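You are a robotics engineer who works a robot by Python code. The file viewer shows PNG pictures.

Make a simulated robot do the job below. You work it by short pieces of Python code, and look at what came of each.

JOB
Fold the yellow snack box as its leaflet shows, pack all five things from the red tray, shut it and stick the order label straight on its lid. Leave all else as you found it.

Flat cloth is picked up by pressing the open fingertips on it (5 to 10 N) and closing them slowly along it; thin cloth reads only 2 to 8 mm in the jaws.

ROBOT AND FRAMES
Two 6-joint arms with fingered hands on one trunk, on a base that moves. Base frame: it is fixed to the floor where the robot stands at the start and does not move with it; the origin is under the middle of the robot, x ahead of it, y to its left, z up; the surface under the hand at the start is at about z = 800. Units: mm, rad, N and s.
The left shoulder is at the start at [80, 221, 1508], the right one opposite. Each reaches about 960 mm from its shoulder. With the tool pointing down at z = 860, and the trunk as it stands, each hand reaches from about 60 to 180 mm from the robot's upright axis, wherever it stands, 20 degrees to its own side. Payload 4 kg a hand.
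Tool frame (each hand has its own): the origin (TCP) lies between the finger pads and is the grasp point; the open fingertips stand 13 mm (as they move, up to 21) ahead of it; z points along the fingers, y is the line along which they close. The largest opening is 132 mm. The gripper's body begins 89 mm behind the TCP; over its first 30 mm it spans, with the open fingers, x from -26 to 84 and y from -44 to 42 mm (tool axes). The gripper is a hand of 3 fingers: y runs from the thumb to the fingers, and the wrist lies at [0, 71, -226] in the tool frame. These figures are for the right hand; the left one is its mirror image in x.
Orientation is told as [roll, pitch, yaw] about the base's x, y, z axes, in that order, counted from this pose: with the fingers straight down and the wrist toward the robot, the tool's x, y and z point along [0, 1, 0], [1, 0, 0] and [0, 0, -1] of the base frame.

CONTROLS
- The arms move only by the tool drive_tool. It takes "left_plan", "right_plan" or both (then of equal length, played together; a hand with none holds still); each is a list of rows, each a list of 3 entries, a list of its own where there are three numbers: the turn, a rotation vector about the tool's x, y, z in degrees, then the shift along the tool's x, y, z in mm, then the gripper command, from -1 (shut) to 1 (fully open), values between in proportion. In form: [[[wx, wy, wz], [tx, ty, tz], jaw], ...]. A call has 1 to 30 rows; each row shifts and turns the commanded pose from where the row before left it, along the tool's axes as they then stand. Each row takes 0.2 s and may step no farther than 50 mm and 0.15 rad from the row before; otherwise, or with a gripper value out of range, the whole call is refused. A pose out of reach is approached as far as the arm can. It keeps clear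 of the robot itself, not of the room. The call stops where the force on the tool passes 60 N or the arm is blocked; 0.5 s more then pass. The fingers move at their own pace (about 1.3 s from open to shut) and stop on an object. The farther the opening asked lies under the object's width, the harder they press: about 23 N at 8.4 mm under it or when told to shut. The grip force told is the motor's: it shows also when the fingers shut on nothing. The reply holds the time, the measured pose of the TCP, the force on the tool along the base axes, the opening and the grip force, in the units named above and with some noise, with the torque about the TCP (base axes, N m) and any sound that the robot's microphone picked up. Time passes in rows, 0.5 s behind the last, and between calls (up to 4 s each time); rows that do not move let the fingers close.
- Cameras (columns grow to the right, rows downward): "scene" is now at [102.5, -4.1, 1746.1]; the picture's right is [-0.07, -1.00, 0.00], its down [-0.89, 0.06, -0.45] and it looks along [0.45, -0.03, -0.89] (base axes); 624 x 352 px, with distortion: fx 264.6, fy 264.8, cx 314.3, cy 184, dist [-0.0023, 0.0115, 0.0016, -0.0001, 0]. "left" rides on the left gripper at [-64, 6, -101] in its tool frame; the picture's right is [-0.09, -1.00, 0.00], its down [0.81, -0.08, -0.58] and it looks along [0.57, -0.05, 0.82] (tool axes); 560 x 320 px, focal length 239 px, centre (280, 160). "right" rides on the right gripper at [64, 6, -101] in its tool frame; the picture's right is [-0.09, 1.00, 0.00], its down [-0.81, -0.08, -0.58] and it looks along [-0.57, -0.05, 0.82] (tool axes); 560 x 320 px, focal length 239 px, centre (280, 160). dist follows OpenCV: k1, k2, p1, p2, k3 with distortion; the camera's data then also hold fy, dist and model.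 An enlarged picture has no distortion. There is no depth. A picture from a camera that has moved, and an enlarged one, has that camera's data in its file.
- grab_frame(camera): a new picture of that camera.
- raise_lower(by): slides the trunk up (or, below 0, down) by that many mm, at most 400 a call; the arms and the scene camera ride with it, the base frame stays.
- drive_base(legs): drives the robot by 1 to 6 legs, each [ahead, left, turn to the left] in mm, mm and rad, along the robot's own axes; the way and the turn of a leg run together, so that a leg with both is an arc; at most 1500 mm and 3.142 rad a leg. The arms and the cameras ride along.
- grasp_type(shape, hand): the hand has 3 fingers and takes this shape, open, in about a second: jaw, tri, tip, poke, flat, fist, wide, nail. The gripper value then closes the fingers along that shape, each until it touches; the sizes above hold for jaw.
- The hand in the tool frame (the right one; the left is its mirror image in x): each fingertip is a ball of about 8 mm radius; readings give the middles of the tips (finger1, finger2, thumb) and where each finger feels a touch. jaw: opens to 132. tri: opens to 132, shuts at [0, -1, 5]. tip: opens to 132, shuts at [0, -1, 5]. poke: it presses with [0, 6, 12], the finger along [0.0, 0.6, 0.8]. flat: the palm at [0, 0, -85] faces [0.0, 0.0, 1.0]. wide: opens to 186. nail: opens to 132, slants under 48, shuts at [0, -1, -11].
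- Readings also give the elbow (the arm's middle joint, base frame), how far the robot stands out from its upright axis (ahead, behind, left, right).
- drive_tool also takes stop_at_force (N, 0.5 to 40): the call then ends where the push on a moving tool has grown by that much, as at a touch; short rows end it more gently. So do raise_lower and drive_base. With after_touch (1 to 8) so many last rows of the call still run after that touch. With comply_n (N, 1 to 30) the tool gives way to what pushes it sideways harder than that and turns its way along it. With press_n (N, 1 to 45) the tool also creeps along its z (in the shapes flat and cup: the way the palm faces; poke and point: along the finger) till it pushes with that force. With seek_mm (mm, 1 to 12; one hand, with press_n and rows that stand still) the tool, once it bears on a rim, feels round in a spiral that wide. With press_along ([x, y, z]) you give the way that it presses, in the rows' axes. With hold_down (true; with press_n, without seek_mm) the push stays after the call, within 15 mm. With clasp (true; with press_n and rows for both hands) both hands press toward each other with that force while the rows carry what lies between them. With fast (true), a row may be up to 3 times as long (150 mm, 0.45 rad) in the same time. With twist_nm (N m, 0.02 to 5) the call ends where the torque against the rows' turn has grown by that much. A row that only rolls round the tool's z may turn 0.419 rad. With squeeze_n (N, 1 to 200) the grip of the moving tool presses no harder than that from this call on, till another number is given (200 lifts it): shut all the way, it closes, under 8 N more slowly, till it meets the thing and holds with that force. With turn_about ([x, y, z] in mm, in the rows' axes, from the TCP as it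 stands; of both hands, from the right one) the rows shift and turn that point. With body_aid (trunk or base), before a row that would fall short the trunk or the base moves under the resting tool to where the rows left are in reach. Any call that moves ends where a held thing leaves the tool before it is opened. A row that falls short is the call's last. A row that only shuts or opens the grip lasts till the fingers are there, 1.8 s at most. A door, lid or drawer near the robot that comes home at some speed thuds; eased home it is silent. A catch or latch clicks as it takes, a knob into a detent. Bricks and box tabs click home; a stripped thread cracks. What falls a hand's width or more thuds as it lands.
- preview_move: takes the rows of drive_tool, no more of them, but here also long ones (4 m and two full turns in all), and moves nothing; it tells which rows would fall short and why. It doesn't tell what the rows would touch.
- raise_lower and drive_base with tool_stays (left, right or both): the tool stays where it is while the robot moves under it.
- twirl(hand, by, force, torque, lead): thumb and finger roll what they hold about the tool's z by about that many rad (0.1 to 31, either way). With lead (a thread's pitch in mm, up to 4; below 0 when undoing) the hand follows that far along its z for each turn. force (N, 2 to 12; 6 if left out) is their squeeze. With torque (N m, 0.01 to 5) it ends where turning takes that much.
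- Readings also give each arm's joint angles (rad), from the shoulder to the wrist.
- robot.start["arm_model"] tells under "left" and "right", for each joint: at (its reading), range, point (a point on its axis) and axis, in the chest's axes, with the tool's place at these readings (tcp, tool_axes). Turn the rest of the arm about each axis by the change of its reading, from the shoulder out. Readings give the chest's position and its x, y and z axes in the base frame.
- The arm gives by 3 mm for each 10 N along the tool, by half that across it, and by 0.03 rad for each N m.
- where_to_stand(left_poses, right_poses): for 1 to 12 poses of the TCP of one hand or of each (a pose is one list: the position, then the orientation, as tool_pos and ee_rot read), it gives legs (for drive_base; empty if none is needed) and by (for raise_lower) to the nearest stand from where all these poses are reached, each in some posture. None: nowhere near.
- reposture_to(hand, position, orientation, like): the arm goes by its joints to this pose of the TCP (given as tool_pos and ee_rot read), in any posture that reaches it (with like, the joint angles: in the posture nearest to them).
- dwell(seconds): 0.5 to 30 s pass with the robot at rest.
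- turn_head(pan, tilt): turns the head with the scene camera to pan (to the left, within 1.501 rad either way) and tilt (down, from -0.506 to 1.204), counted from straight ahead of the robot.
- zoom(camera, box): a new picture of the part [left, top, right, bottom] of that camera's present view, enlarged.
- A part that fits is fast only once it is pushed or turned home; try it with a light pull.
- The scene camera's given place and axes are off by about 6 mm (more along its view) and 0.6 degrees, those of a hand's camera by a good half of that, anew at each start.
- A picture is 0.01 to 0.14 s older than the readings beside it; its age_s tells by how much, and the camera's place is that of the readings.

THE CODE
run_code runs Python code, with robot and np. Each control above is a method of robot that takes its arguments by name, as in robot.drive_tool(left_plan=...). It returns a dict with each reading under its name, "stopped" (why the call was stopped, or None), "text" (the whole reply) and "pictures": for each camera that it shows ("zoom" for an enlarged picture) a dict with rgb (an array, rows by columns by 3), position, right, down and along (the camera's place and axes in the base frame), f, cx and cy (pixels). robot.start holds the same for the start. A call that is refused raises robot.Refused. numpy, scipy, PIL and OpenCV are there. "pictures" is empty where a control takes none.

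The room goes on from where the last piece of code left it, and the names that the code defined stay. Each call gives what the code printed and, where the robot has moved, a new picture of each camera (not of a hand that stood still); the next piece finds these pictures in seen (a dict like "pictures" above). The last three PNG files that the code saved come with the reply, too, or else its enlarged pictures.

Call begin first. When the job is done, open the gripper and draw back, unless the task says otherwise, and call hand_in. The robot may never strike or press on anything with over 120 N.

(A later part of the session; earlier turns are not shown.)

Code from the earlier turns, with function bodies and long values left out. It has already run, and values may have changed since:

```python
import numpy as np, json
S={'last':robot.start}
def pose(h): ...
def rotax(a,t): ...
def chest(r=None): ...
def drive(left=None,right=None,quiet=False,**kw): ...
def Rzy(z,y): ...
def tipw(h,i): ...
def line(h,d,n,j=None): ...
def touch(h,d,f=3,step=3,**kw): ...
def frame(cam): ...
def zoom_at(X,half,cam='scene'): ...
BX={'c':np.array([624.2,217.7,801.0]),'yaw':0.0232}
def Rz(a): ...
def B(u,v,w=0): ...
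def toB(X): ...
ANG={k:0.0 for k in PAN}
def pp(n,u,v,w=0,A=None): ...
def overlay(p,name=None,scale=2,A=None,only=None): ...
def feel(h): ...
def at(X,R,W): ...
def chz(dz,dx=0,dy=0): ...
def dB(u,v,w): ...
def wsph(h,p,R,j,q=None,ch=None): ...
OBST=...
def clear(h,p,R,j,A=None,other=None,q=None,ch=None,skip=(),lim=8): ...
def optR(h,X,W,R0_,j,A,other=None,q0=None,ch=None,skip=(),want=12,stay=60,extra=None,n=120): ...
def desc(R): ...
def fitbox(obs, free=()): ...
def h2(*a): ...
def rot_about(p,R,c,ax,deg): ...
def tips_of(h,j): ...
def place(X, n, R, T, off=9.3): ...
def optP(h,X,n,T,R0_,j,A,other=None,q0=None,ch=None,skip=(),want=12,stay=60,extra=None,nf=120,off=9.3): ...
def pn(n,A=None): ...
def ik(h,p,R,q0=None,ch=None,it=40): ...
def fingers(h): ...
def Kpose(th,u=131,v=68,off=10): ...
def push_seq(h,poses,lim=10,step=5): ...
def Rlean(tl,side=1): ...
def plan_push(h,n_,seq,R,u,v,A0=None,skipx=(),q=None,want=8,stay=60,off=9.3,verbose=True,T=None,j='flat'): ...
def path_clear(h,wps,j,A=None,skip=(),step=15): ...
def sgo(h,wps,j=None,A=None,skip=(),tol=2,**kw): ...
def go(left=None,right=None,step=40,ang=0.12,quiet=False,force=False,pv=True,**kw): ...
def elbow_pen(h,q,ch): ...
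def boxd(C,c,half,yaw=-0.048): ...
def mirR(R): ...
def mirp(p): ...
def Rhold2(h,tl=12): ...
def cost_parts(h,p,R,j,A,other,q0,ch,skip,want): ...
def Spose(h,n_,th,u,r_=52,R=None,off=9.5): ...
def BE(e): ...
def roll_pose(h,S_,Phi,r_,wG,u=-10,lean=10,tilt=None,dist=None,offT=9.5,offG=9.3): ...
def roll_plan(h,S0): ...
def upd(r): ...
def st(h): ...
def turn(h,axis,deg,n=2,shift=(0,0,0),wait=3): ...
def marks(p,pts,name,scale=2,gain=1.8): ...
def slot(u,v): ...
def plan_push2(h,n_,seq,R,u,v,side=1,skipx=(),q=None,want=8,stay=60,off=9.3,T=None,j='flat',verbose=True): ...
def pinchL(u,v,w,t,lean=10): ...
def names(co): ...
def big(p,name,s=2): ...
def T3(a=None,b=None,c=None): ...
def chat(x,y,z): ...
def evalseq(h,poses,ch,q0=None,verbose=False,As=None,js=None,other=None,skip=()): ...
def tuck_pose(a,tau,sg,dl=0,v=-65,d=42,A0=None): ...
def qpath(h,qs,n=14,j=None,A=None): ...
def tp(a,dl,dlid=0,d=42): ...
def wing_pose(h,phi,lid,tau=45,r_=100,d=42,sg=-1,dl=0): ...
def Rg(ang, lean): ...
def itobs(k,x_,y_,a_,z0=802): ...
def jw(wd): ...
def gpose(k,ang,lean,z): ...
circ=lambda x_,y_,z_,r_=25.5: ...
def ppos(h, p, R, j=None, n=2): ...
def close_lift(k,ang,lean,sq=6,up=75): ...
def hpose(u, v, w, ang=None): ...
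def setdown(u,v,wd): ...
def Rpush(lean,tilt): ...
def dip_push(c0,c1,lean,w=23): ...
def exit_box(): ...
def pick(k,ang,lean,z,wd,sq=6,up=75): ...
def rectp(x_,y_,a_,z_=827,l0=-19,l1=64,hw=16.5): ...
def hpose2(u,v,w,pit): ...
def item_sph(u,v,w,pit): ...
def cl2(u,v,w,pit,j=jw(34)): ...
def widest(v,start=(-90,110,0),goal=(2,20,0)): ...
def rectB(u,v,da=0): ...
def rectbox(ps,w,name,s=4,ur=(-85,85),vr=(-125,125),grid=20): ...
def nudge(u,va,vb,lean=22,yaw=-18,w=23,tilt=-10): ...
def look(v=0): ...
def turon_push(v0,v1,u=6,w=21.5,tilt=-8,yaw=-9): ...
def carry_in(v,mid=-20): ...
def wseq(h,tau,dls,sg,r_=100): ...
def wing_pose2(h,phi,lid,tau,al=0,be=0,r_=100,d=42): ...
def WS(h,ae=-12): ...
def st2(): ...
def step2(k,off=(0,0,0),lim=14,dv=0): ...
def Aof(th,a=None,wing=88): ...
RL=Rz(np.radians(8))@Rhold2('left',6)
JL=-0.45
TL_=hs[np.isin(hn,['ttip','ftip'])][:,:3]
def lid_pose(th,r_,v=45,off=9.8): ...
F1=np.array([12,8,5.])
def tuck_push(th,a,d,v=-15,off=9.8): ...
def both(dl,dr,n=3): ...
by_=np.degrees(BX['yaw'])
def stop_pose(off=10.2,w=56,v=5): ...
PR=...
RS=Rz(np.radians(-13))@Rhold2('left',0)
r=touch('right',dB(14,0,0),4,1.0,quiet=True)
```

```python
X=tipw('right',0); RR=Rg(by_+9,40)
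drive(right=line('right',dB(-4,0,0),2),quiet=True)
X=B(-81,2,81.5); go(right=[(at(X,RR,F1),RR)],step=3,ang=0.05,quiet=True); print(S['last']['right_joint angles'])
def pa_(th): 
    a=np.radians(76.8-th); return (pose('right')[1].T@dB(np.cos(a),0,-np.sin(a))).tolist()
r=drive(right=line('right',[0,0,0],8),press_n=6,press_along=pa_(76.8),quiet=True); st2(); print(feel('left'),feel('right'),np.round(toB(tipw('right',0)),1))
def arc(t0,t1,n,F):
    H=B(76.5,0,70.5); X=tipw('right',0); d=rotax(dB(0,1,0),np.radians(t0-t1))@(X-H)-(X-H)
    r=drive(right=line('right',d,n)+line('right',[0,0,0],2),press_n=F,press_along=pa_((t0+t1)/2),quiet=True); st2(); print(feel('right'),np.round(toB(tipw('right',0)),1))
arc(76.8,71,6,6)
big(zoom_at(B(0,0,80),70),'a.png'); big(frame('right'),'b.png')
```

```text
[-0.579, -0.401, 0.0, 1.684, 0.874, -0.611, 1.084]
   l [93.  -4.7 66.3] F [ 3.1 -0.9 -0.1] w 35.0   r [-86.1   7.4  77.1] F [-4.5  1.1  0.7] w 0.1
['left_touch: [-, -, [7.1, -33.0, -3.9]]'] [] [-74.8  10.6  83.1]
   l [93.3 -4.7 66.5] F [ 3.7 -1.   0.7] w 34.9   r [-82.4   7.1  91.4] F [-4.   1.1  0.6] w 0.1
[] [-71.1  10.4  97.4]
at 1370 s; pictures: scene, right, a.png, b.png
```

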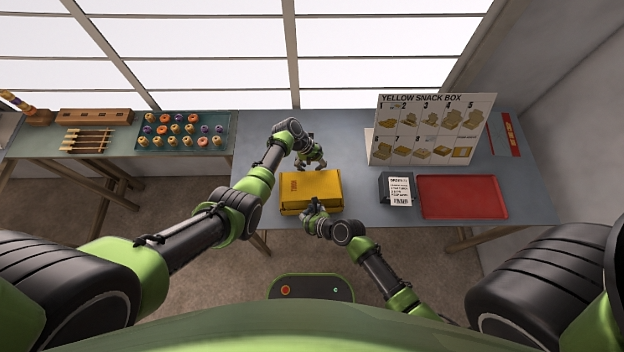

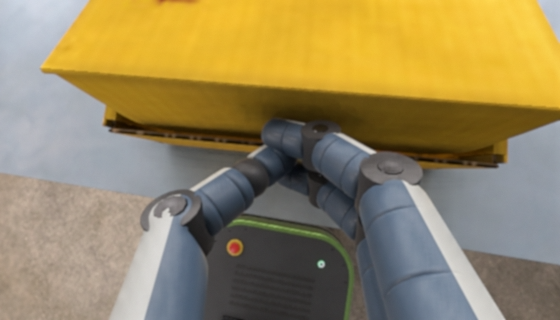

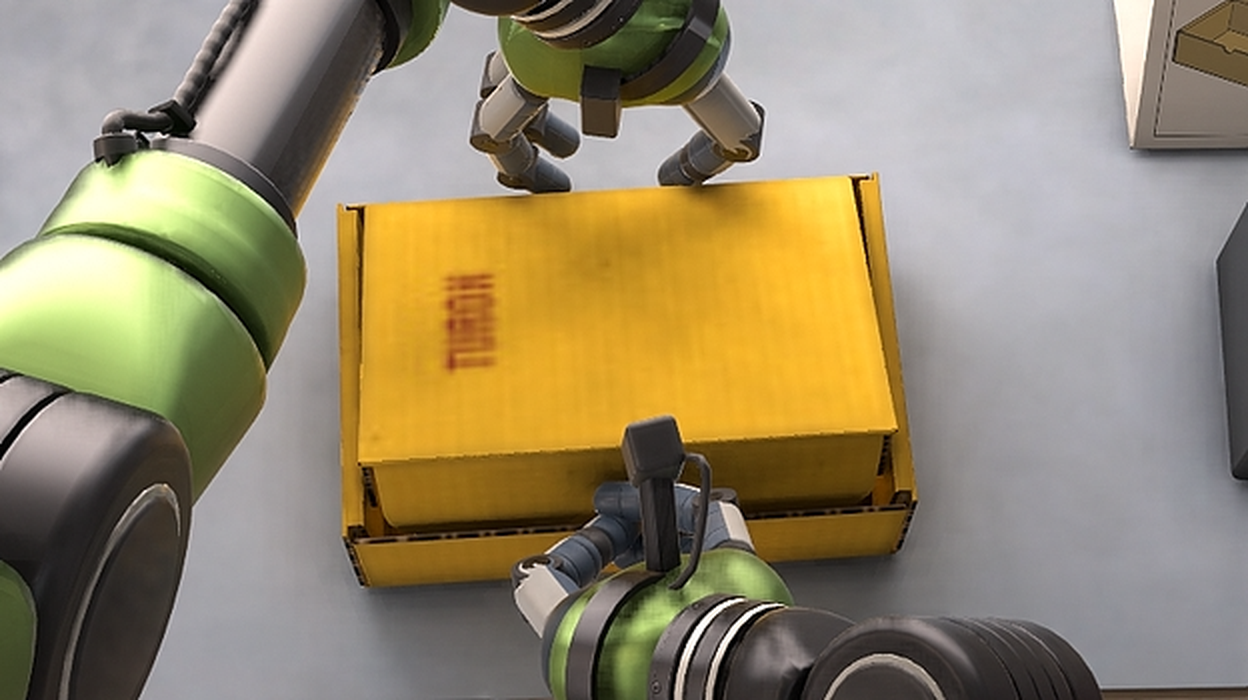

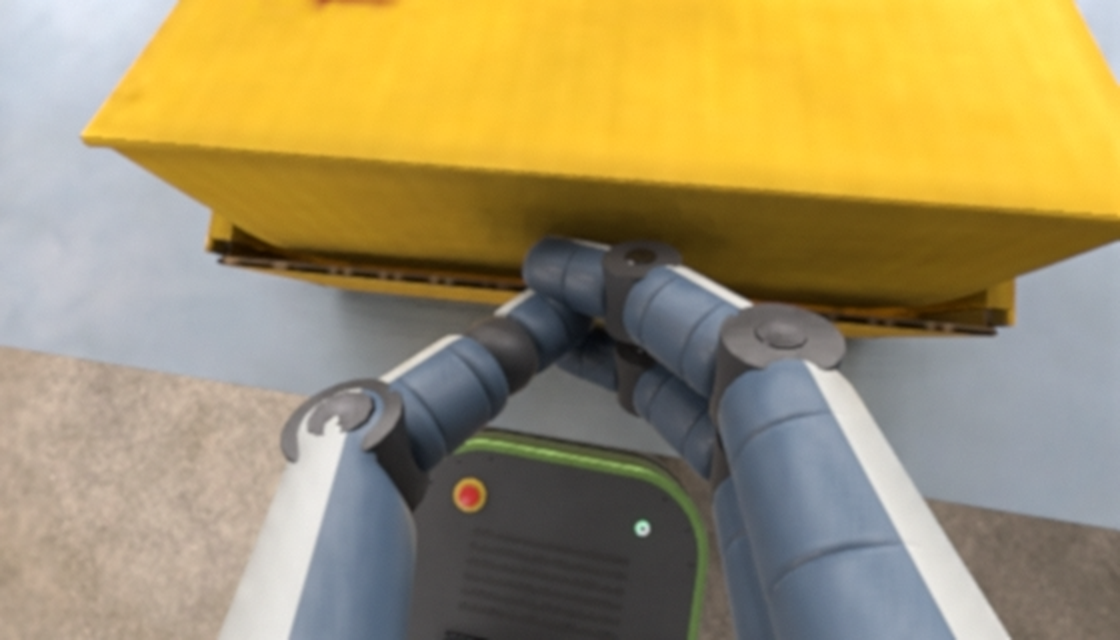

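```python
def arc(t0,t1,n,dr=0):
    H=B(76.5,0,70.5); X=tipw('right',0); rr=X-H; rr-=dB(0,1,0)*(rr@dB(0,1,0)); r2=rotax(dB(0,1,0),np.radians(t0-t1))@rr; d=r2*(1+dr/np.linalg.norm(r2))-rr
    r=drive(right=line('right',d,n),quiet=True); st2(); print(feel('right'),np.round(toB(tipw('right',0)),1))
arc(71,63,6); arc(63,55,6,1); 
big(frame('right'),'a.png')
arc(55,46,6,0); arc(46,38,6,0)
big(zoom_at(B(0,0,100),70),'c.png'); big(frame('right'),'b.png')
```

```text
l [93.4 -4.6 66.5] F [ 4.1 -0.7 -0.7] w 34.8   r [-76.3   6.7 112.5] F [-4.5  1.6  1. ] w 0.1
[] [-65.   10.  118.5]
   l [93.3 -4.7 66.5] F [ 3.4 -0.4 -0.3] w 34.3   r [-69.5   7.9 132.1] F [-4.  -0.   1.5] w 0.1
[] [-58.3  11.1 138.1]
   l [93.4 -4.4 66.5] F [ 3.5 -0.3  0.4] w 35.3   r [-55.7   7.8 151.5] F [-3.6  1.1  1.3] w 0.1
[] [-44.5  11.  157.5]
   l [93.4 -4.6 66.5] F [ 3.5 -0.5  0.3] w 35.0   r [-44.1   6.2 169.1] F [-3.2  0.5  1.7] w 0.1
[] [-32.8   9.4 175.2]
at 1378 s; pictures: scene, right, a.png, c.png, b.png
```

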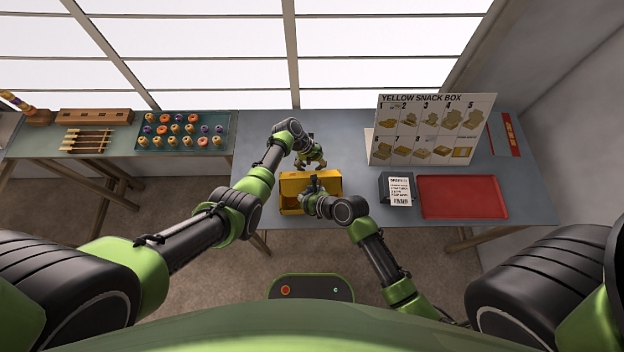

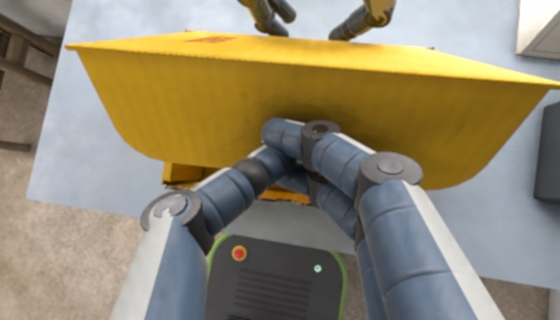

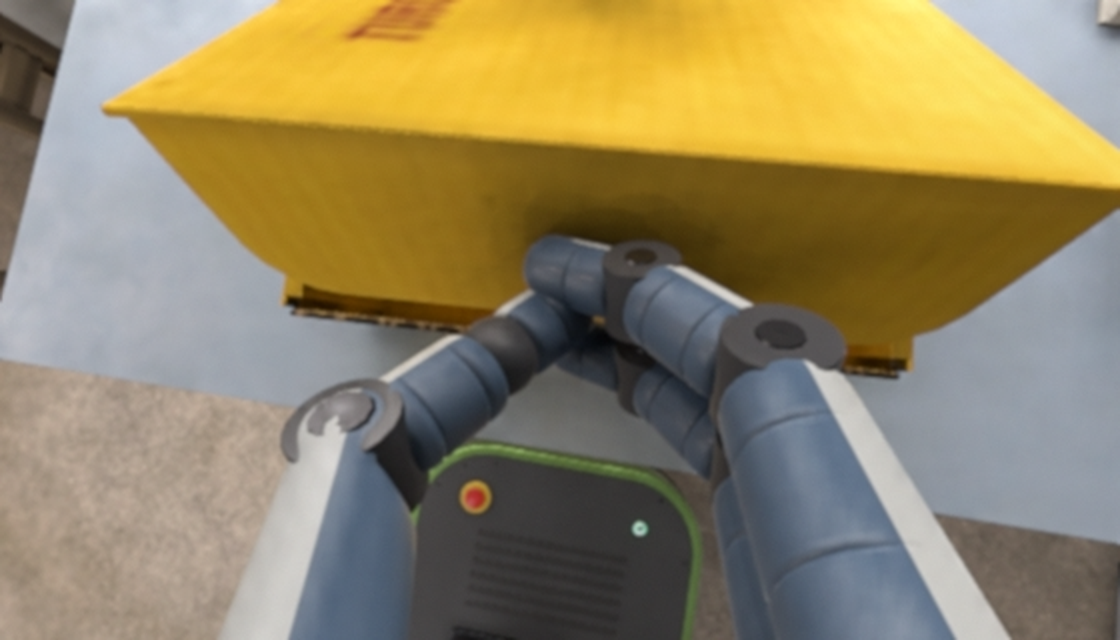

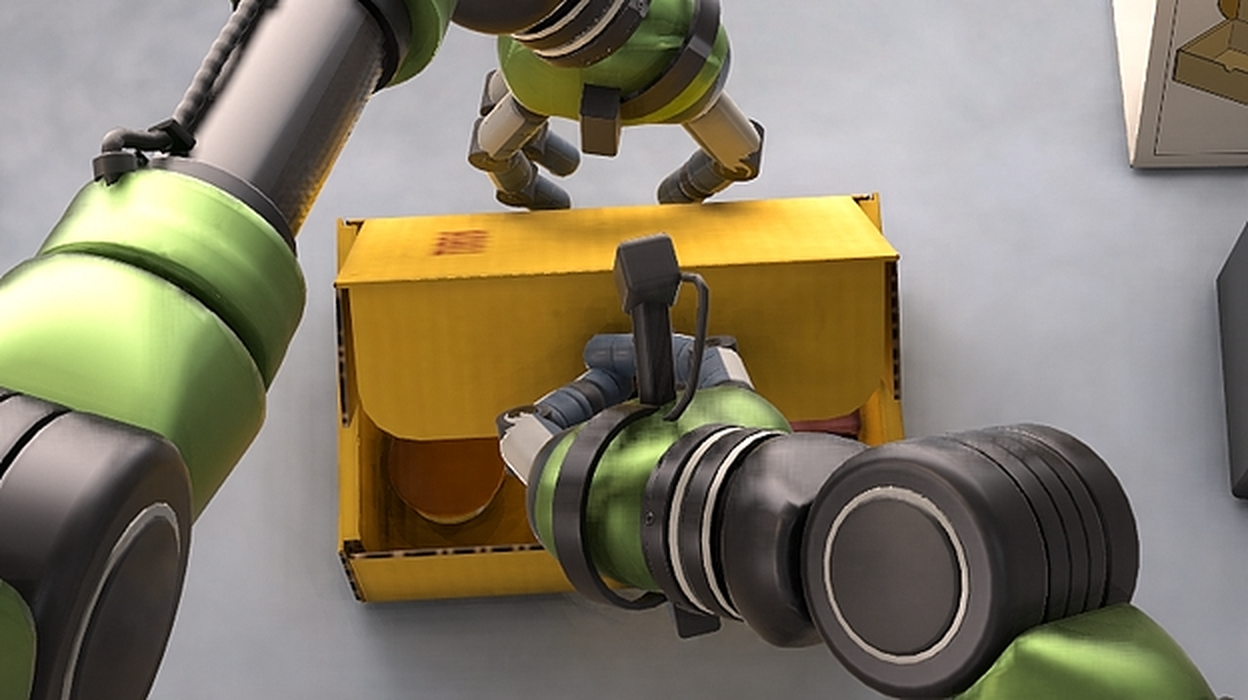

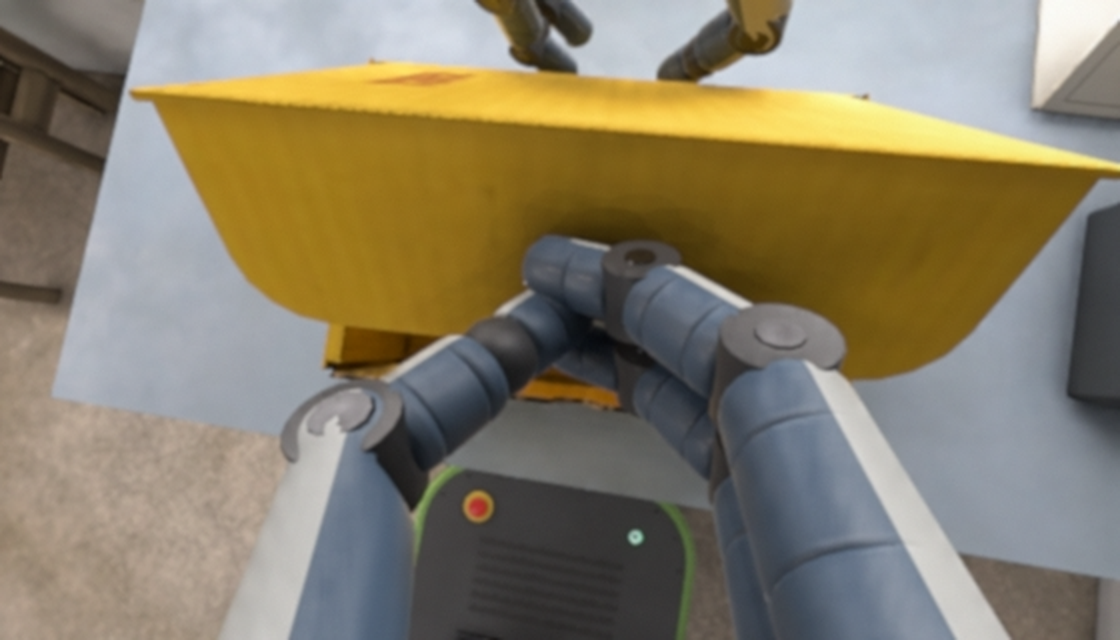

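```python
r=drive(right=line('right',dB(-10,0,22),6)+line('right',dB(-25,0,22),4),quiet=True); st2()
pr,Rr=pose('right'); r=drive(right=line('right',dB(-40,-110,0),6),quiet=True); print(S['last']['right_joint angles'])
CS=zoom_at(B(0,0,100),70); CR=frame('right'); big(CS,'a.png'); big(CR,'b.png')
```

```text
l [92.6 -4.5 65.9] F [ 1.  -0.7 -0.4] w 36.7   r [-76.8   6.7 213.5] F [-0.2  0.   0.3] w 0.1
[-0.01, -0.613, 0.0, 2.208, 0.895, -1.243, 0.929]
at 1383 s; pictures: scene, right, a.png, b.png
```

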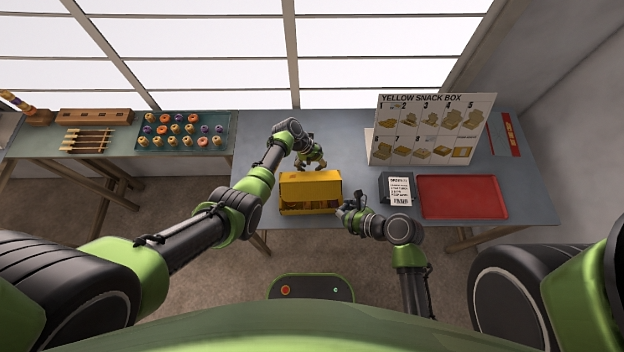

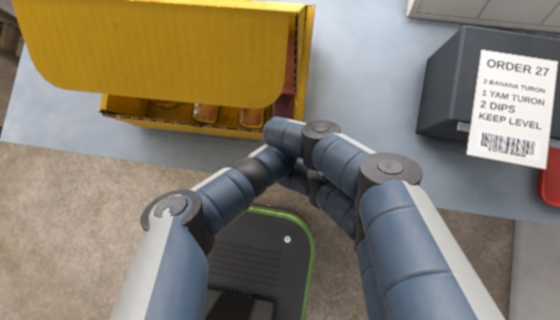

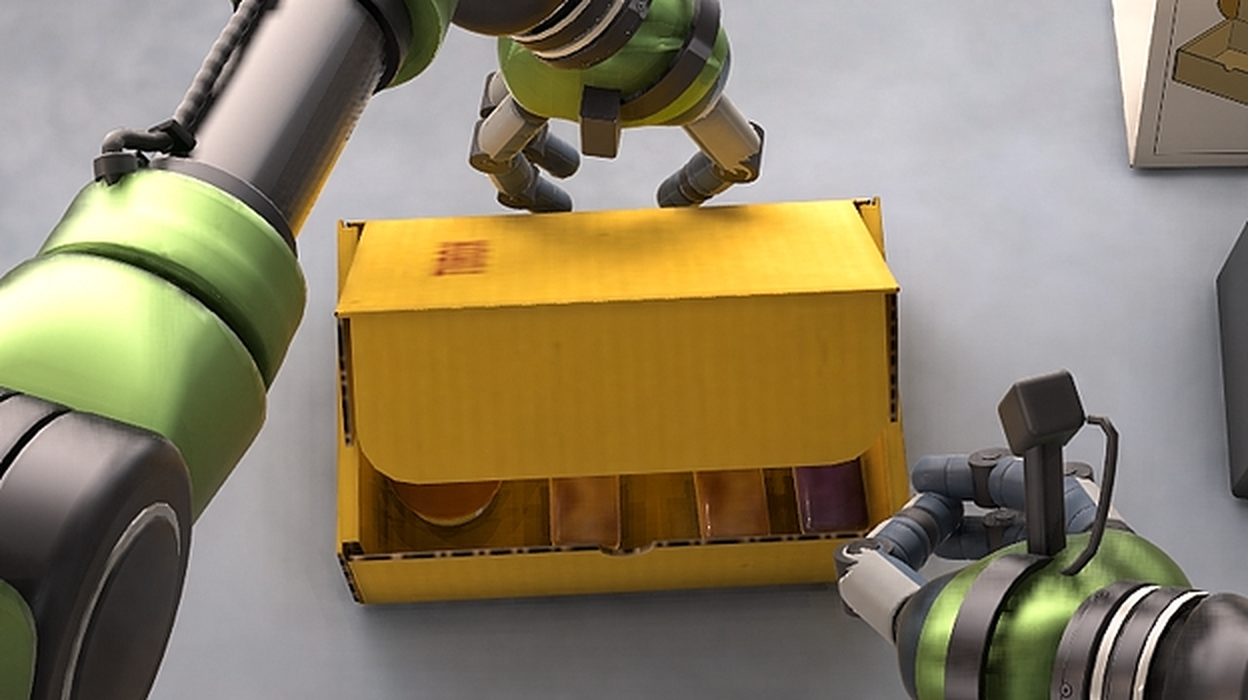

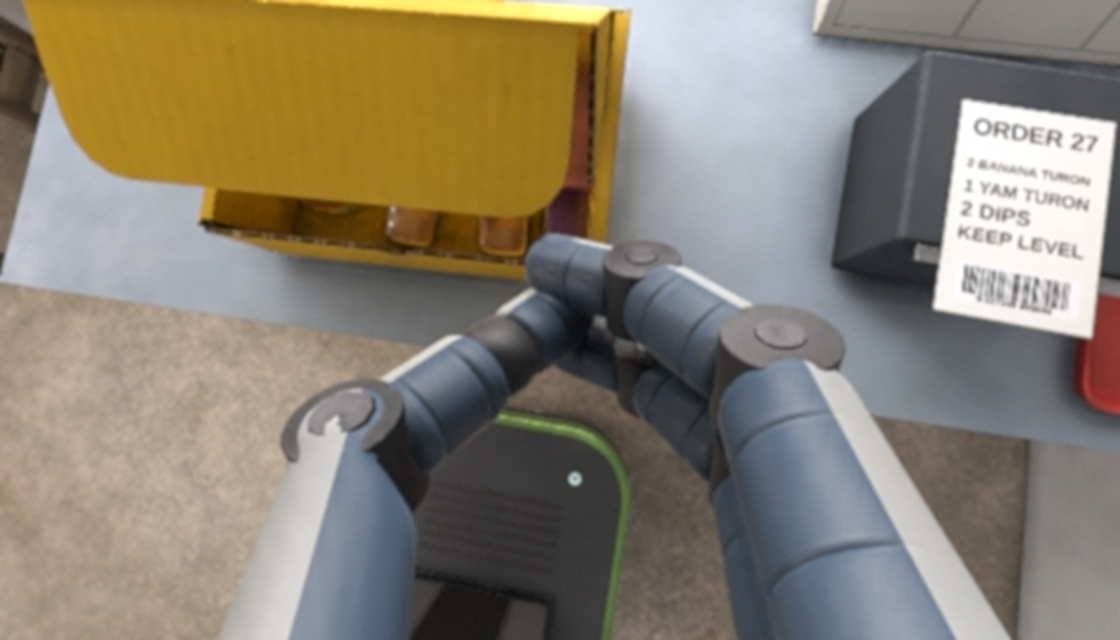

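```python
ANG.update(Aof(41,75,87))
obs=[(CS,'F',(-145,113),h2(346,556)),(CS,'base',(-74.5,113),h2(362,602)),
(CS,'K',(145,113),h2(347,226)),(CS,'K',(145,-113),h2(872,201)),(CS,'lid',(291,105),h2(339,315)),(CS,'lid',(291,-105),h2(897,290)),
(CS,'tuck',(356,80),h2(420,483)),(CS,'tuck',(356,-80),h2(825,464)),(CR,'F',(-145,113),h2(207,226)),(CR,'tuck',(356,80),h2(135,177)),(CR,'tuck',(356,-80),h2(503,216)),(CR,'K',(145,-113),h2(622,11))]
fitbox(obs,('lid','K','F','tuck')); KK=float(ANG['K']); by_=np.degrees(BX['yaw'])
OBST['goods']=(B(7,-3,12),[63,100,12,Rz(BX['yaw'])]); OBST['table']=([738,-90,779.4],[282,578,20,Rz(-0.048)])
overlay(CS,'a.png',only=['F','lid','tuck','K']); rectbox(CS,23,'b.png')
print('theta',ANG['lid']+KK-90,'tip',np.round(toB(pp('tuck',356,0)),1))
def dragR(lam,head,sg,roll=0):
    a=np.radians(by_+head); f=np.array([np.cos(a),np.sin(a),0]); l=np.radians(lam)
    R=Rzy(f*np.sin(l)+[0,0,-np.cos(l)],sg*(f*np.cos(l)+[0,0,np.sin(l)])); return rotax(f,np.radians(roll))@R
for h,sg,T_ in (('right',1,[-12,74,5]),('right',-1,[0,-75,4]),('left',-1,[0,-75,4]),('left',1,[-12,74,5])):
  for (bx,by,bz) in ((120,200,1540),(40,200,1580),(60,20,1560)):
    for lam,head in ((15,0),(15,-20),(22,-20)):
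        R=dragR(lam,head,sg); P_=[(at(B(u,v,w),R,T_),R) for u,v,w in ((-25,-86,33),(-40,-80,60),(-58,-75,84),(-110,-70,95))]
        b=evalseq(h,P_,chat(bx,by,bz),As=[ANG]*4,js=1.0,skip=[('goods',['ftip','ttip'])])
        if b and b[0]>0.05: print(h,sg,(bx,by,bz),lam,head,b[:4],b[5],b[7])
```

```text
box [597.4 170.8] -0.0194 {'lid': np.float64(39.3), 'K': np.float64(90.8), 'F': np.float64(87.6), 'tuck': np.float64(83.6)} err [1.1 1.5 0.9 2.3 1.3 2.2 2.3 3.9 3.  2.  3.2 1.4]
theta 40.094659241909824 tip [-74.6  -0.  146.1]
right 1 (120, 200, 1540) 15 0 (0.1, 0.1, -1.77, 0.0) [-0.42 -0.05  0.    1.41  0.16 -1.77  0.37] {'tuck': (6.2, 'f0')}
right 1 (120, 200, 1540) 15 -20 (0.2, 0.2, -1.68, 0.0) [-0.47 -0.01  0.    1.36  0.3  -1.68  0.75] {'tuck': (1.1, 'palm')}
right 1 (120, 200, 1540) 22 -20 (0.32, 0.32, -1.55, 0.0) [-0.52 -0.05  0.    1.38  0.23 -1.55  0.79] {'F': (5.3, 'f0'), 'tuck': (7.4, 'f0')}
right 1 (40, 200, 1580) 15 0 (0.18, 0.18, -1.59, 0.0) [-0.35  0.23  0.    0.94  0.13 -1.59  0.28] {'tuck': (6.2, 'f0')}
right 1 (40, 200, 1580) 15 -20 (0.28, 0.28, -1.5, 0.0) [-0.39  0.28  0.    0.87  0.28 -1.5   0.63] {'tuck': (1.1, 'palm')}
right 1 (40, 200, 1580) 22 -20 (0.4, 0.4, -1.38, 0.0) [-0.43  0.23  0.    0.91  0.21 -1.38  0.67] {'F': (5.3, 'f0'), 'tuck': (7.4, 'f0')}
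right 1 (60, 20, 1560) 15 0 (0.26, 0.27, -1.47, 0.0) [-0.73  0.45  0.    0.67  0.27 -1.47  0.61] {'tuck': (6.2, 'f0')}
right 1 (60, 20, 1560) 15 -20 (0.4, 0.41, -1.27, 0.0) [-0.75  0.57  0.    0.45  0.4  -1.27  0.89] {'tuck': (1.1, 'palm')}
right 1 (60, 20, 1560) 22 -20 (0.4, 0.46, -1.19, 0.0) [-0.8   0.53  0.    0.5   0.3  -1.19  0.96] {'F': (5.3, 'f0'), 'tuck': (7.4, 'f0')}
right -1 (120, 200, 1540) 15 0 (0.2, 0.62, -0.55, 0.0) [-0.6  -0.34  0.    1.55 -0.98 -0.55 -1.9 ] {'tuck': (4.1, 't0')}
right -1 (120, 200, 1540) 15 -20 (0.65, 0.67, -1.0, 0.0) [-0.8  -0.21  0.    1.45 -1.05 -1.   -1.55] {'tuck': (3.2, 't0')}
right -1 (120, 200, 1540) 22 -20 (0.61, 0.61, -1.04, 0.0) [-0.87 -0.2   0.    1.35 -1.23 -1.04 -1.35] {'F': (5.8, 't0')}
right -1 (40, 200, 1580) 15 -20 (0.46, 0.92, -0.81, 0.0) [-0.63  0.02  0.    1.08 -1.15 -0.81 -1.48] {'tuck': (3.2, 't0')}
right -1 (40, 200, 1580) 22 -20 (0.5, 0.89, -0.85, 0.0) [-0.69  0.04  0.    0.97 -1.38 -0.85 -1.23] {'F': (5.8, 't0')}
right -1 (60, 20, 1560) 15 0 (0.43, 0.72, -0.79, 0.0) [-0.93  0.13  0.    1.02 -1.12 -0.79 -1.56] {'tuck': (4.1, 't0')}
right -1 (60, 20, 1560) 15 -20 (0.26, 0.62, -1.08, 0.0) [-1.01  0.36  0.    0.68 -1.11 -1.08 -1.24] {'tuck': (3.2, 't0')}
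left -1 (120, 200, 1540) 15 0 (0.59, 0.59, -1.0, 0.0) [-1.06  0.05  0.    1.18 -1.05 -1.   -1.54] {'tuck': (4.1, 't0')}
left -1 (120, 200, 1540) 15 -20 (0.27, 0.7, -0.62, 0.0) [-0.93 -0.1   0.    1.34 -0.96 -0.62 -1.89] {'tuck': (3.2, 't0')}
left -1 (120, 200, 1540) 22 -20 (0.25, 0.64, -0.6, 0.0) [-0.97 -0.11  0.    1.27 -1.29 -0.6  -1.55] {'F': (5.8, 't0')}
left -1 (40, 200, 1580) 15 0 (0.4, 0.72, -0.77, 0.0) [-0.88  0.26  0.    0.76 -1.23 -0.77 -1.38] {'tuck': (4.1, 't0')}
left -1 (60, 20, 1560) 15 0 (0.2, 0.69, -0.55, 0.0) [-0.54 -0.2   0.    1.37 -1.04 -0.55 -1.81] {'tuck': (4.1, 't0')}
left 1 (120, 200, 1540) 15 0 (0.21, 0.21, -1.62, 0.0) [-0.76  0.21  0.    1.09  0.31 -1.62  0.77] {'tuck': (6.2, 'f0')}
left 1 (120, 200, 1540) 15 -20 (0.08, 0.09, -1.72, 0.0) [-0.71  0.18  0.    1.13  0.17 -1.72  0.4 ] {'tuck': (1.1, 'palm')}
left 1 (120, 200, 1540) 22 -20 (0.22, 0.22, -1.59, 0.0) [-0.74  0.12  0.    1.18  0.13 -1.59  0.42] {'F': (5.3, 'f0'), 'tuck': (7.4, 'f0')}
left 1 (40, 200, 1580) 15 -20 (0.2, 0.2, -1.4, 0.0) [-0.6   0.54  0.    0.44  0.13 -1.4   0.25] {'tuck': (1.1, 'palm')}
left 1 (40, 200, 1580) 22 -20 (0.33, 0.33, -1.34, 0.0) [-0.62  0.42  0.    0.61  0.1  -1.34  0.27] {'F': (5.3, 'f0'), 'tuck': (7.4, 'f0')}
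left 1 (60, 20, 1560) 15 0 (0.12, 0.12, -1.69, 0.0) [-0.31  0.07  0.    1.21  0.15 -1.69  0.34] {'tuck': (6.2, 'f0')}
left 1 (60, 20, 1560) 15 -20 (0.09, 0.09, -1.72, 0.0) [-0.25  0.08  0.    1.2  -0.02 -1.72 -0.05] {'tuck': (1.1, 'palm')}
left 1 (60, 20, 1560) 22 -20 (0.24, 0.25, -1.58, 0.0) [-0.25  0.01  0.    1.25 -0.02 -1.58 -0.05] {'F': (5.3, 'f0'), 'tuck': (7.4, 'f0')}
at 1383 s; pictures: a.png, b.png
```

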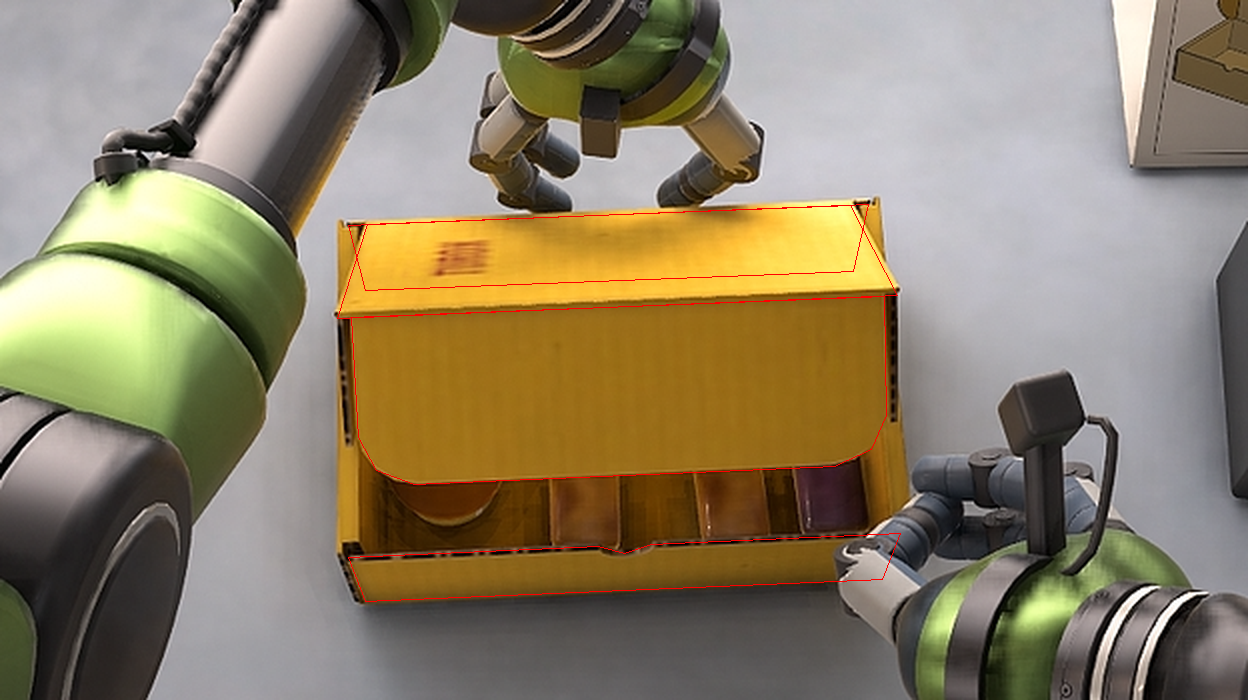

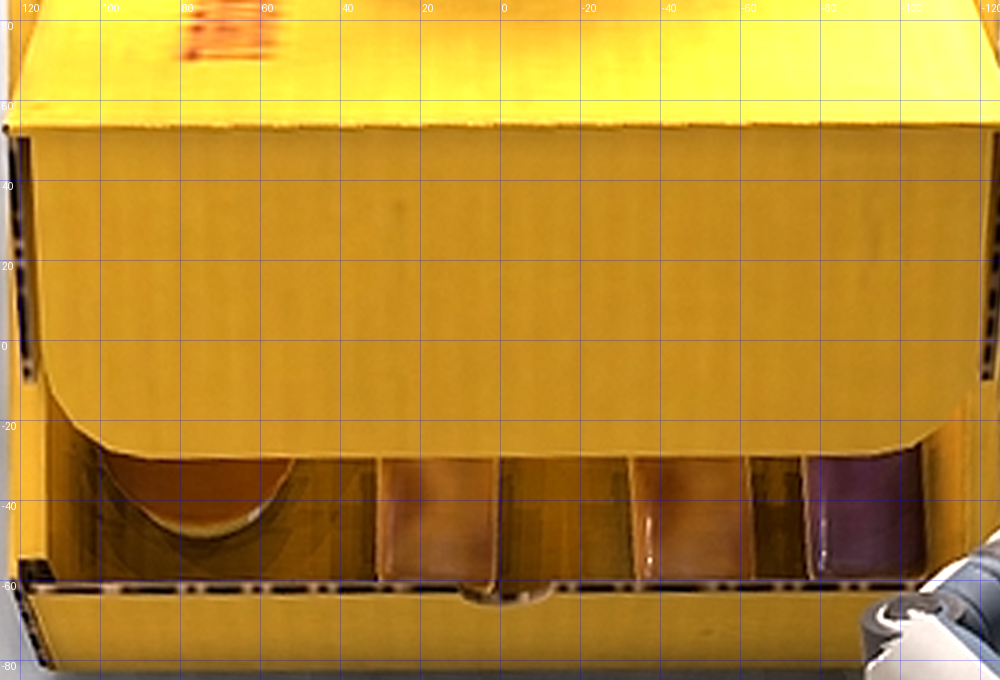

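```python
TO=[-12,74,5]
for lam in (22,25,28):
  for u0 in (-20,-8):
    R=dragR(lam,-18,1,5); P_=[(at(B(u,v,w),R,TO),R) for u,v,w in ((u0,-87,33),(u0,-78,33),(u0-5,-86,42),(-38,-84,62),(-58,-80,84),(-110,-70,95))]
    b=evalseq('right',P_,chest(),As=[ANG]*6,js=1.0,skip=[('goods',['ftip','ttip'])]); print(lam,u0,b[:4],b[5],b[7],[clear('right',*p_,1.0,skip=[('goods',['ftip'])])[0] for p_ in P_])
pl,Rl=pose('left'); sgo('left',[(pl+dB(15,0,10),Rl),(pl+dB(15,20,130),Rl),(pl+dB(-60,200,130),RL)],j=JL,tol=-1,quiet=True)
```

```text
22 -20 (0.38, 0.38, -1.5, 0.0) [-0.47 -0.07  0.    1.39  0.27 -1.5   0.68] {'F': (6.6, 'f0'), 'tuck': (6.6, 'f0')} [6.6, 6.6, 13.1, 15.3, 6.6, 27.4]
22 -8 (0.38, 0.38, -1.5, 0.0) [-0.45 -0.04  0.    1.36  0.27 -1.51  0.67] {'tuck': (4.0, 'palm'), 'table': (-3.3, 'ttip')} [-3.3, -3.0, 1.7, 15.3, 6.6, 27.4]
25 -20 (0.44, 0.44, -1.44, 0.0) [-0.49 -0.09  0.    1.39  0.24 -1.44  0.7 ] {'F': (3.1, 'f0'), 'table': (5.6, 'ttip')} [3.1, 3.1, 10.2, 15.6, 9.1, 27.4]
25 -8 (0.44, 0.44, -1.44, 0.0) [-0.48 -0.06  0.    1.36  0.24 -1.45  0.69] {'table': (-6.4, 'ttip')} [-6.4, -6.2, -1.4, 15.6, 9.1, 27.4]
28 -20 (0.5, 0.5, -1.38, 0.0) [-0.52 -0.1   0.    1.39  0.21 -1.38  0.73] {'F': (-0.4, 'f0'), 'table': (2.1, 'ttip')} [-0.4, -0.4, 7.1, 14.0, 11.8, 27.4]
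28 -8 (0.5, 0.5, -1.38, 0.0) [-0.5  -0.07  0.    1.36  0.21 -1.39  0.71] {'F': (5.7, 'f0'), 'table': (-9.9, 'ttip')} [-9.9, -9.6, -4.9, 14.0, 11.8, 27.4]
at 1386 s; pictures: scene, left
```

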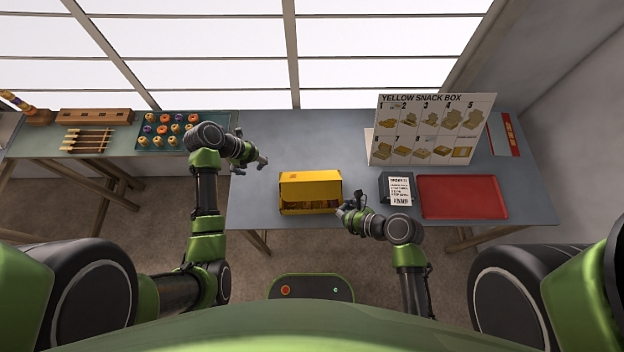

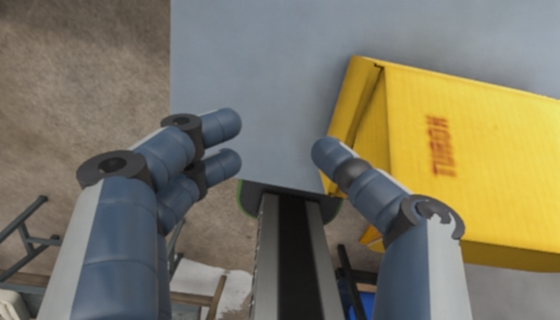

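```python
RD=dragR(21,-18,1,5)
def dp(u,v,w): return at(B(u,v,w),RD,TO),RD
pr,Rr=pose('right')
wp=[(B(-150,-105,150),Rr,0.0),dp(-125,-72,110)+(1.0,)]
print(path_clear('right',wp,1.0))
sgo('right',wp,j=1.0,step=25,quiet=True)
wp=[dp(-100,-74,92),dp(-60,-80,83),dp(-40,-84,62),dp(-26,-87,44)]
r=sgo('right',wp,j=1.0,step=8,quiet=True,stop_at_force=3); print(r['stopped']); ppos('right',*wp[-1])
print([np.round(toB(tipw('right',i)),1).tolist() for i in range(3)])
CR=frame('right'); big(CR,'a.png'); rectbox(CR,23,'b.png')
```

```text
{}
None
[[-19.0, -65.3, 46.7], [-26.3, -87.8, 44.7], [-154.6, -29.6, -6.2]]
at 1395 s; pictures: scene, right, a.png, b.png
```

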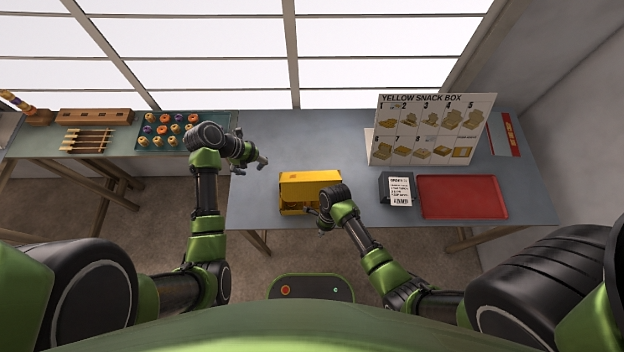

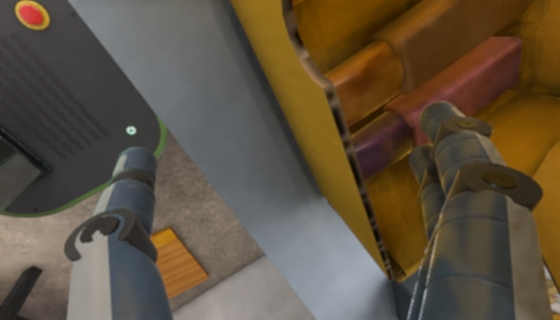

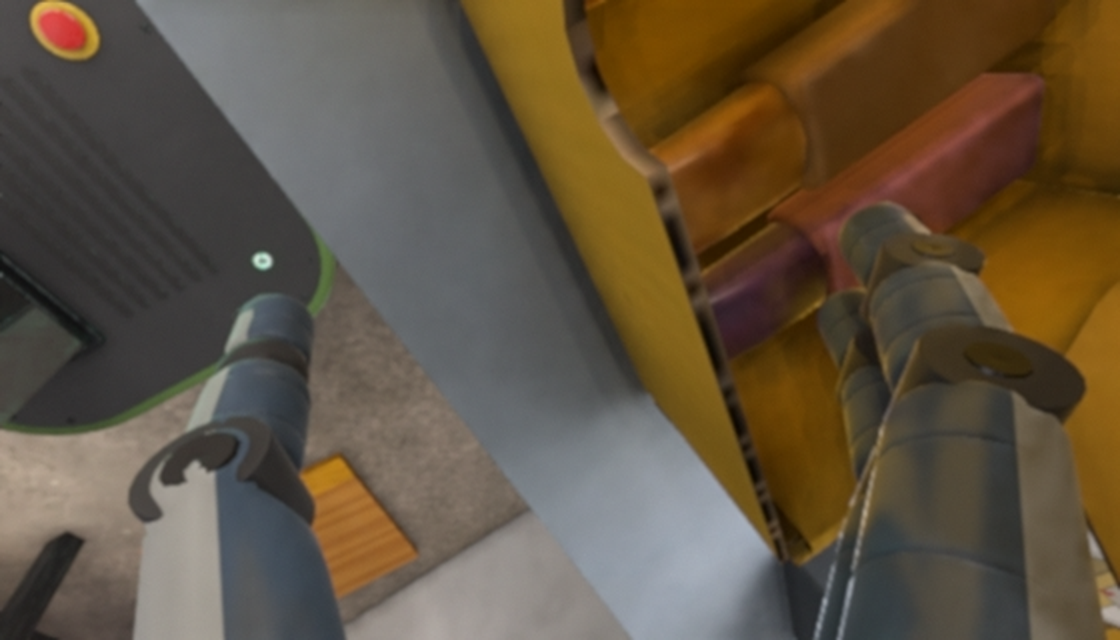

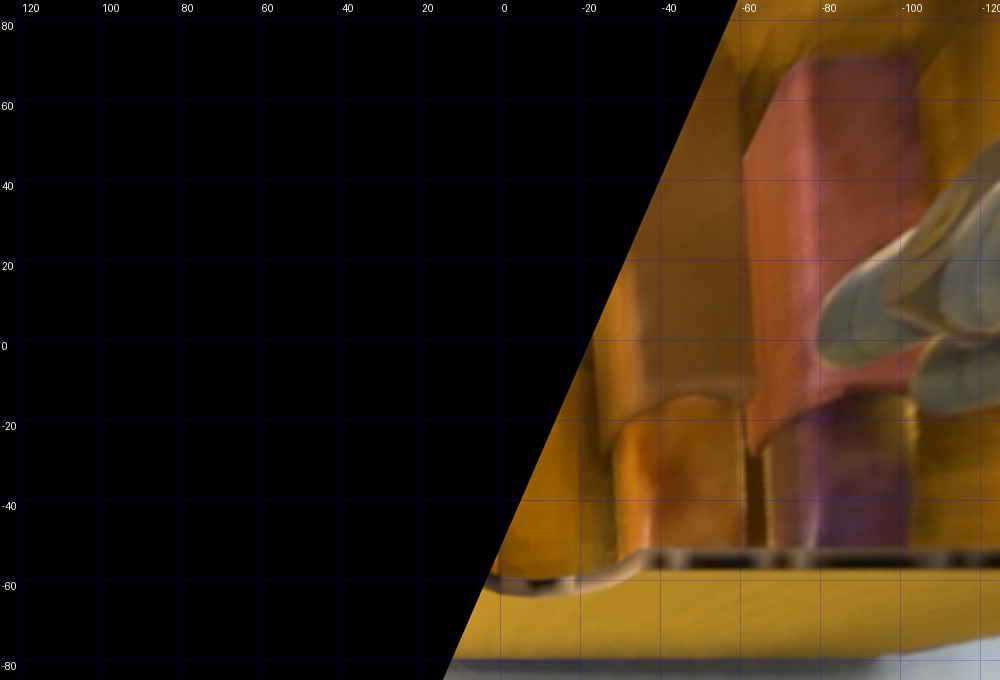

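```python
go(right=[dp(-22.5,-89,39)],step=3,quiet=True); ppos('right',*dp(-22.5,-89,39))
r=touch('right',[0,0,-12],2,1,quiet=True); print(r['stopped'],feel('right'),[np.round(toB(tipw('right',i)),1).tolist() for i in range(3)])
dn=(pose('right')[1].T@[0,0,-1]).tolist()
r=drive(right=line('right',[0,0,0],6),press_n=4,press_along=dn,quiet=True); st2(); print(feel('right'),np.round(toB(tipw('right',1)),1))
r=drive(right=line('right',dB(0,8,0),8)+line('right',[0,0,0],2),press_n=4,press_along=dn,quiet=True); st2(); print(feel('right'),[np.round(toB(tipw('right',i)),1).tolist() for i in range(2)])
r=drive(right=line('right',dB(-3,0,13),4),quiet=True)
CR=frame('right'); rectbox(CR,23,'b.png'); CS=zoom_at(B(0,0,100),70); overlay(CS,'a.png',only=['F','K'])
```

```text
stopped in row 12 (right hand): the force on the tool changed by as much as was asked; the commanded pose now lies on the row's line, as far along as the tool got ['right_touch: [[13.9, 70.2, 11.0], [-14.6, 73.0, 11.6], -]'] [[-18.6, -66.2, 32.4], [-25.4, -89.4, 30.5], [-153.5, -30.5, -22.0]]
   l [ 28.8 196.9 197.1] F [-0.2 -0.1 -0.2] w 35.5   r [-86.3 -52.8   7. ] F [-0.9 -0.4  3.7] w 131.8
['right_touch: [[13.1, 71.4, 11.6], [-12.9, 72.6, 11.5], -]'] [-23.7 -87.8  28.2]
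   l [ 28.6 196.8 197.2] F [-0.  -0.1 -0.1] w 35.5   r [-86.5 -46.6   7.7] F [-0.7 -0.8  4.1] w 131.9
['right_touch: [[14.9, 71.3, 9.8], [-11.4, 77.8, 11.4], -]'] [[-16.0, -59.6, 31.3], [-25.0, -81.2, 28.3]]
at 1406 s; pictures: scene, right, b.png, a.png
```

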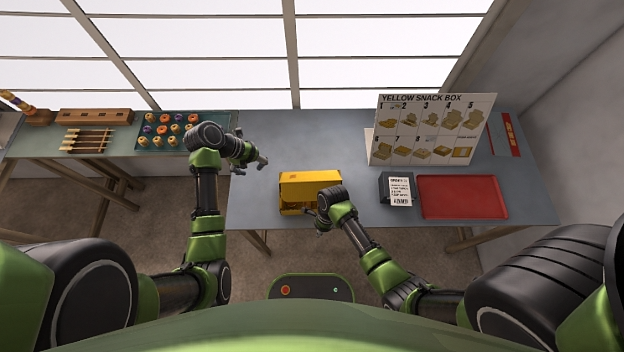

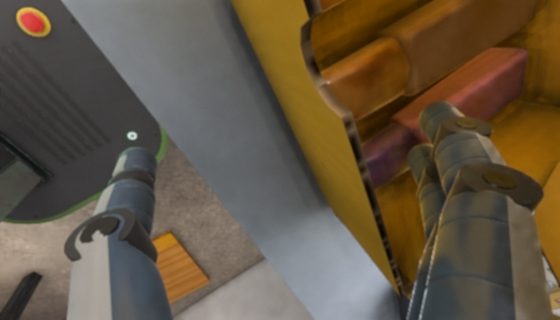

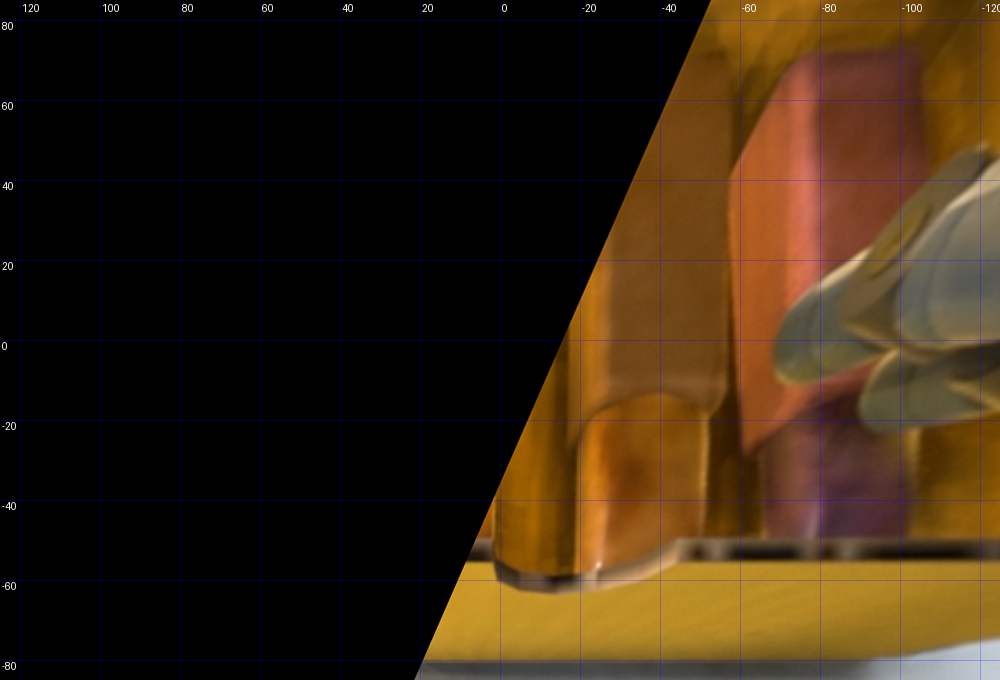

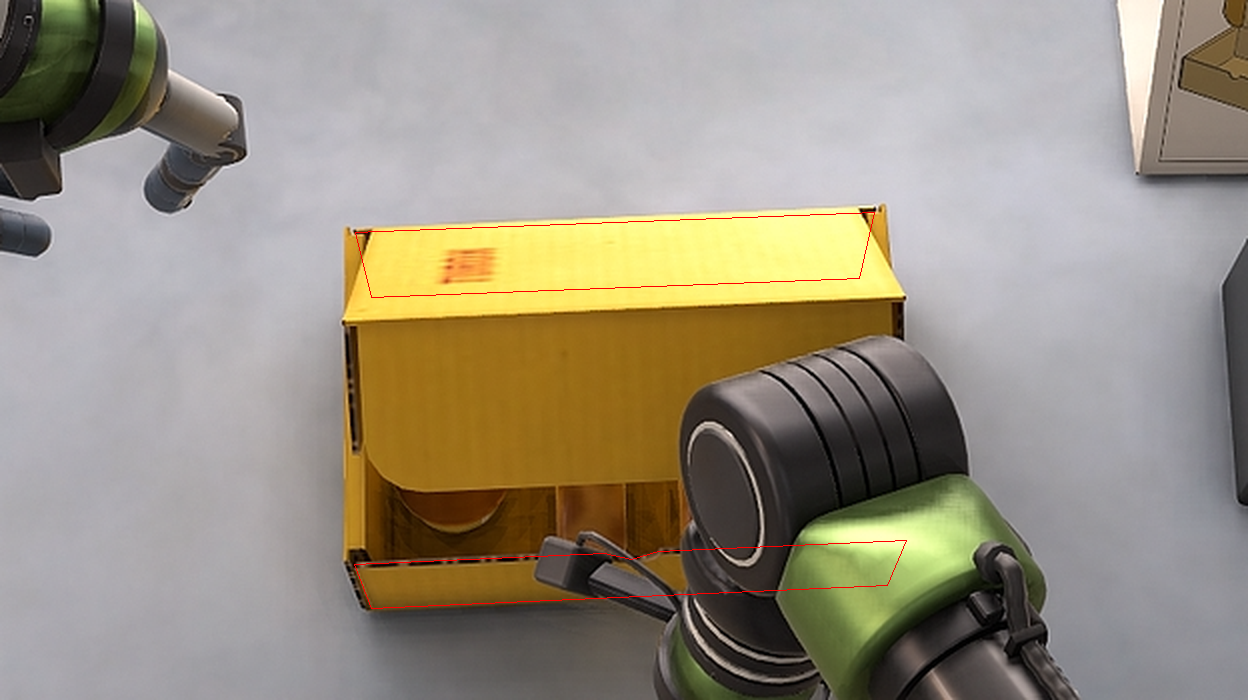

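```python
for lam in (13,16,19):
  for head in (0,-8):
    R=dragR(lam,head,1,10); P_=[(at(B(u,v,w),R,TO),R) for u,v,w in ((-5,-89,33),(-5,-80,33),(-8,-88,41))]
    b=evalseq('right',P_,chest(),q0=S['last']['right_joint angles'],As=[ANG]*3,js=1.0,skip=[('goods',['ftip','ttip'])]); print(lam,head,b[:4],b[7])
```

```text
13 0 (0.21, 0.21, -1.77, 0.0) {'tuck': (-11.6, 'palm'), 'dR': (2.6, 'f0'), 'TR': (3.1, 'f0'), 'IR': (3.1, 'f0')}
13 -8 (0.26, 0.26, -1.72, 0.0) {'tuck': (-13.5, 'palm'), 'dR': (6.1, 'f0'), 'TR': (6.2, 'f0'), 'IR': (6.2, 'f0')}
16 0 (0.27, 0.27, -1.71, 0.0) {'tuck': (-5.3, 'palm'), 'eFR': (7.8, 'f1'), 'dR': (4.6, 'f0'), 'TR': (2.6, 'f0'), 'IR': (2.6, 'f0')}
16 -8 (0.32, 0.32, -1.66, 0.0) {'tuck': (-7.5, 'palm'), 'TR': (6.1, 'f0'), 'IR': (6.1, 'f0'), 'table': (6.0, 'ttip')}
19 0 (0.33, 0.33, -1.64, 0.0) {'tuck': (1.3, 'palm'), 'eFR': (7.4, 'f0'), 'TR': (2.1, 'f0'), 'IR': (2.1, 'f0'), 'table': (7.2, 'ttip'), 'dR': (6.8, 'f0')}
19 -8 (0.38, 0.38, -1.6, 0.0) {'tuck': (-1.3, 'palm'), 'TR': (6.1, 'f0'), 'IR': (6.1, 'f0'), 'table': (3.6, 'ttip')}
at 1406 s; pictures: none, as the robot has not moved
```

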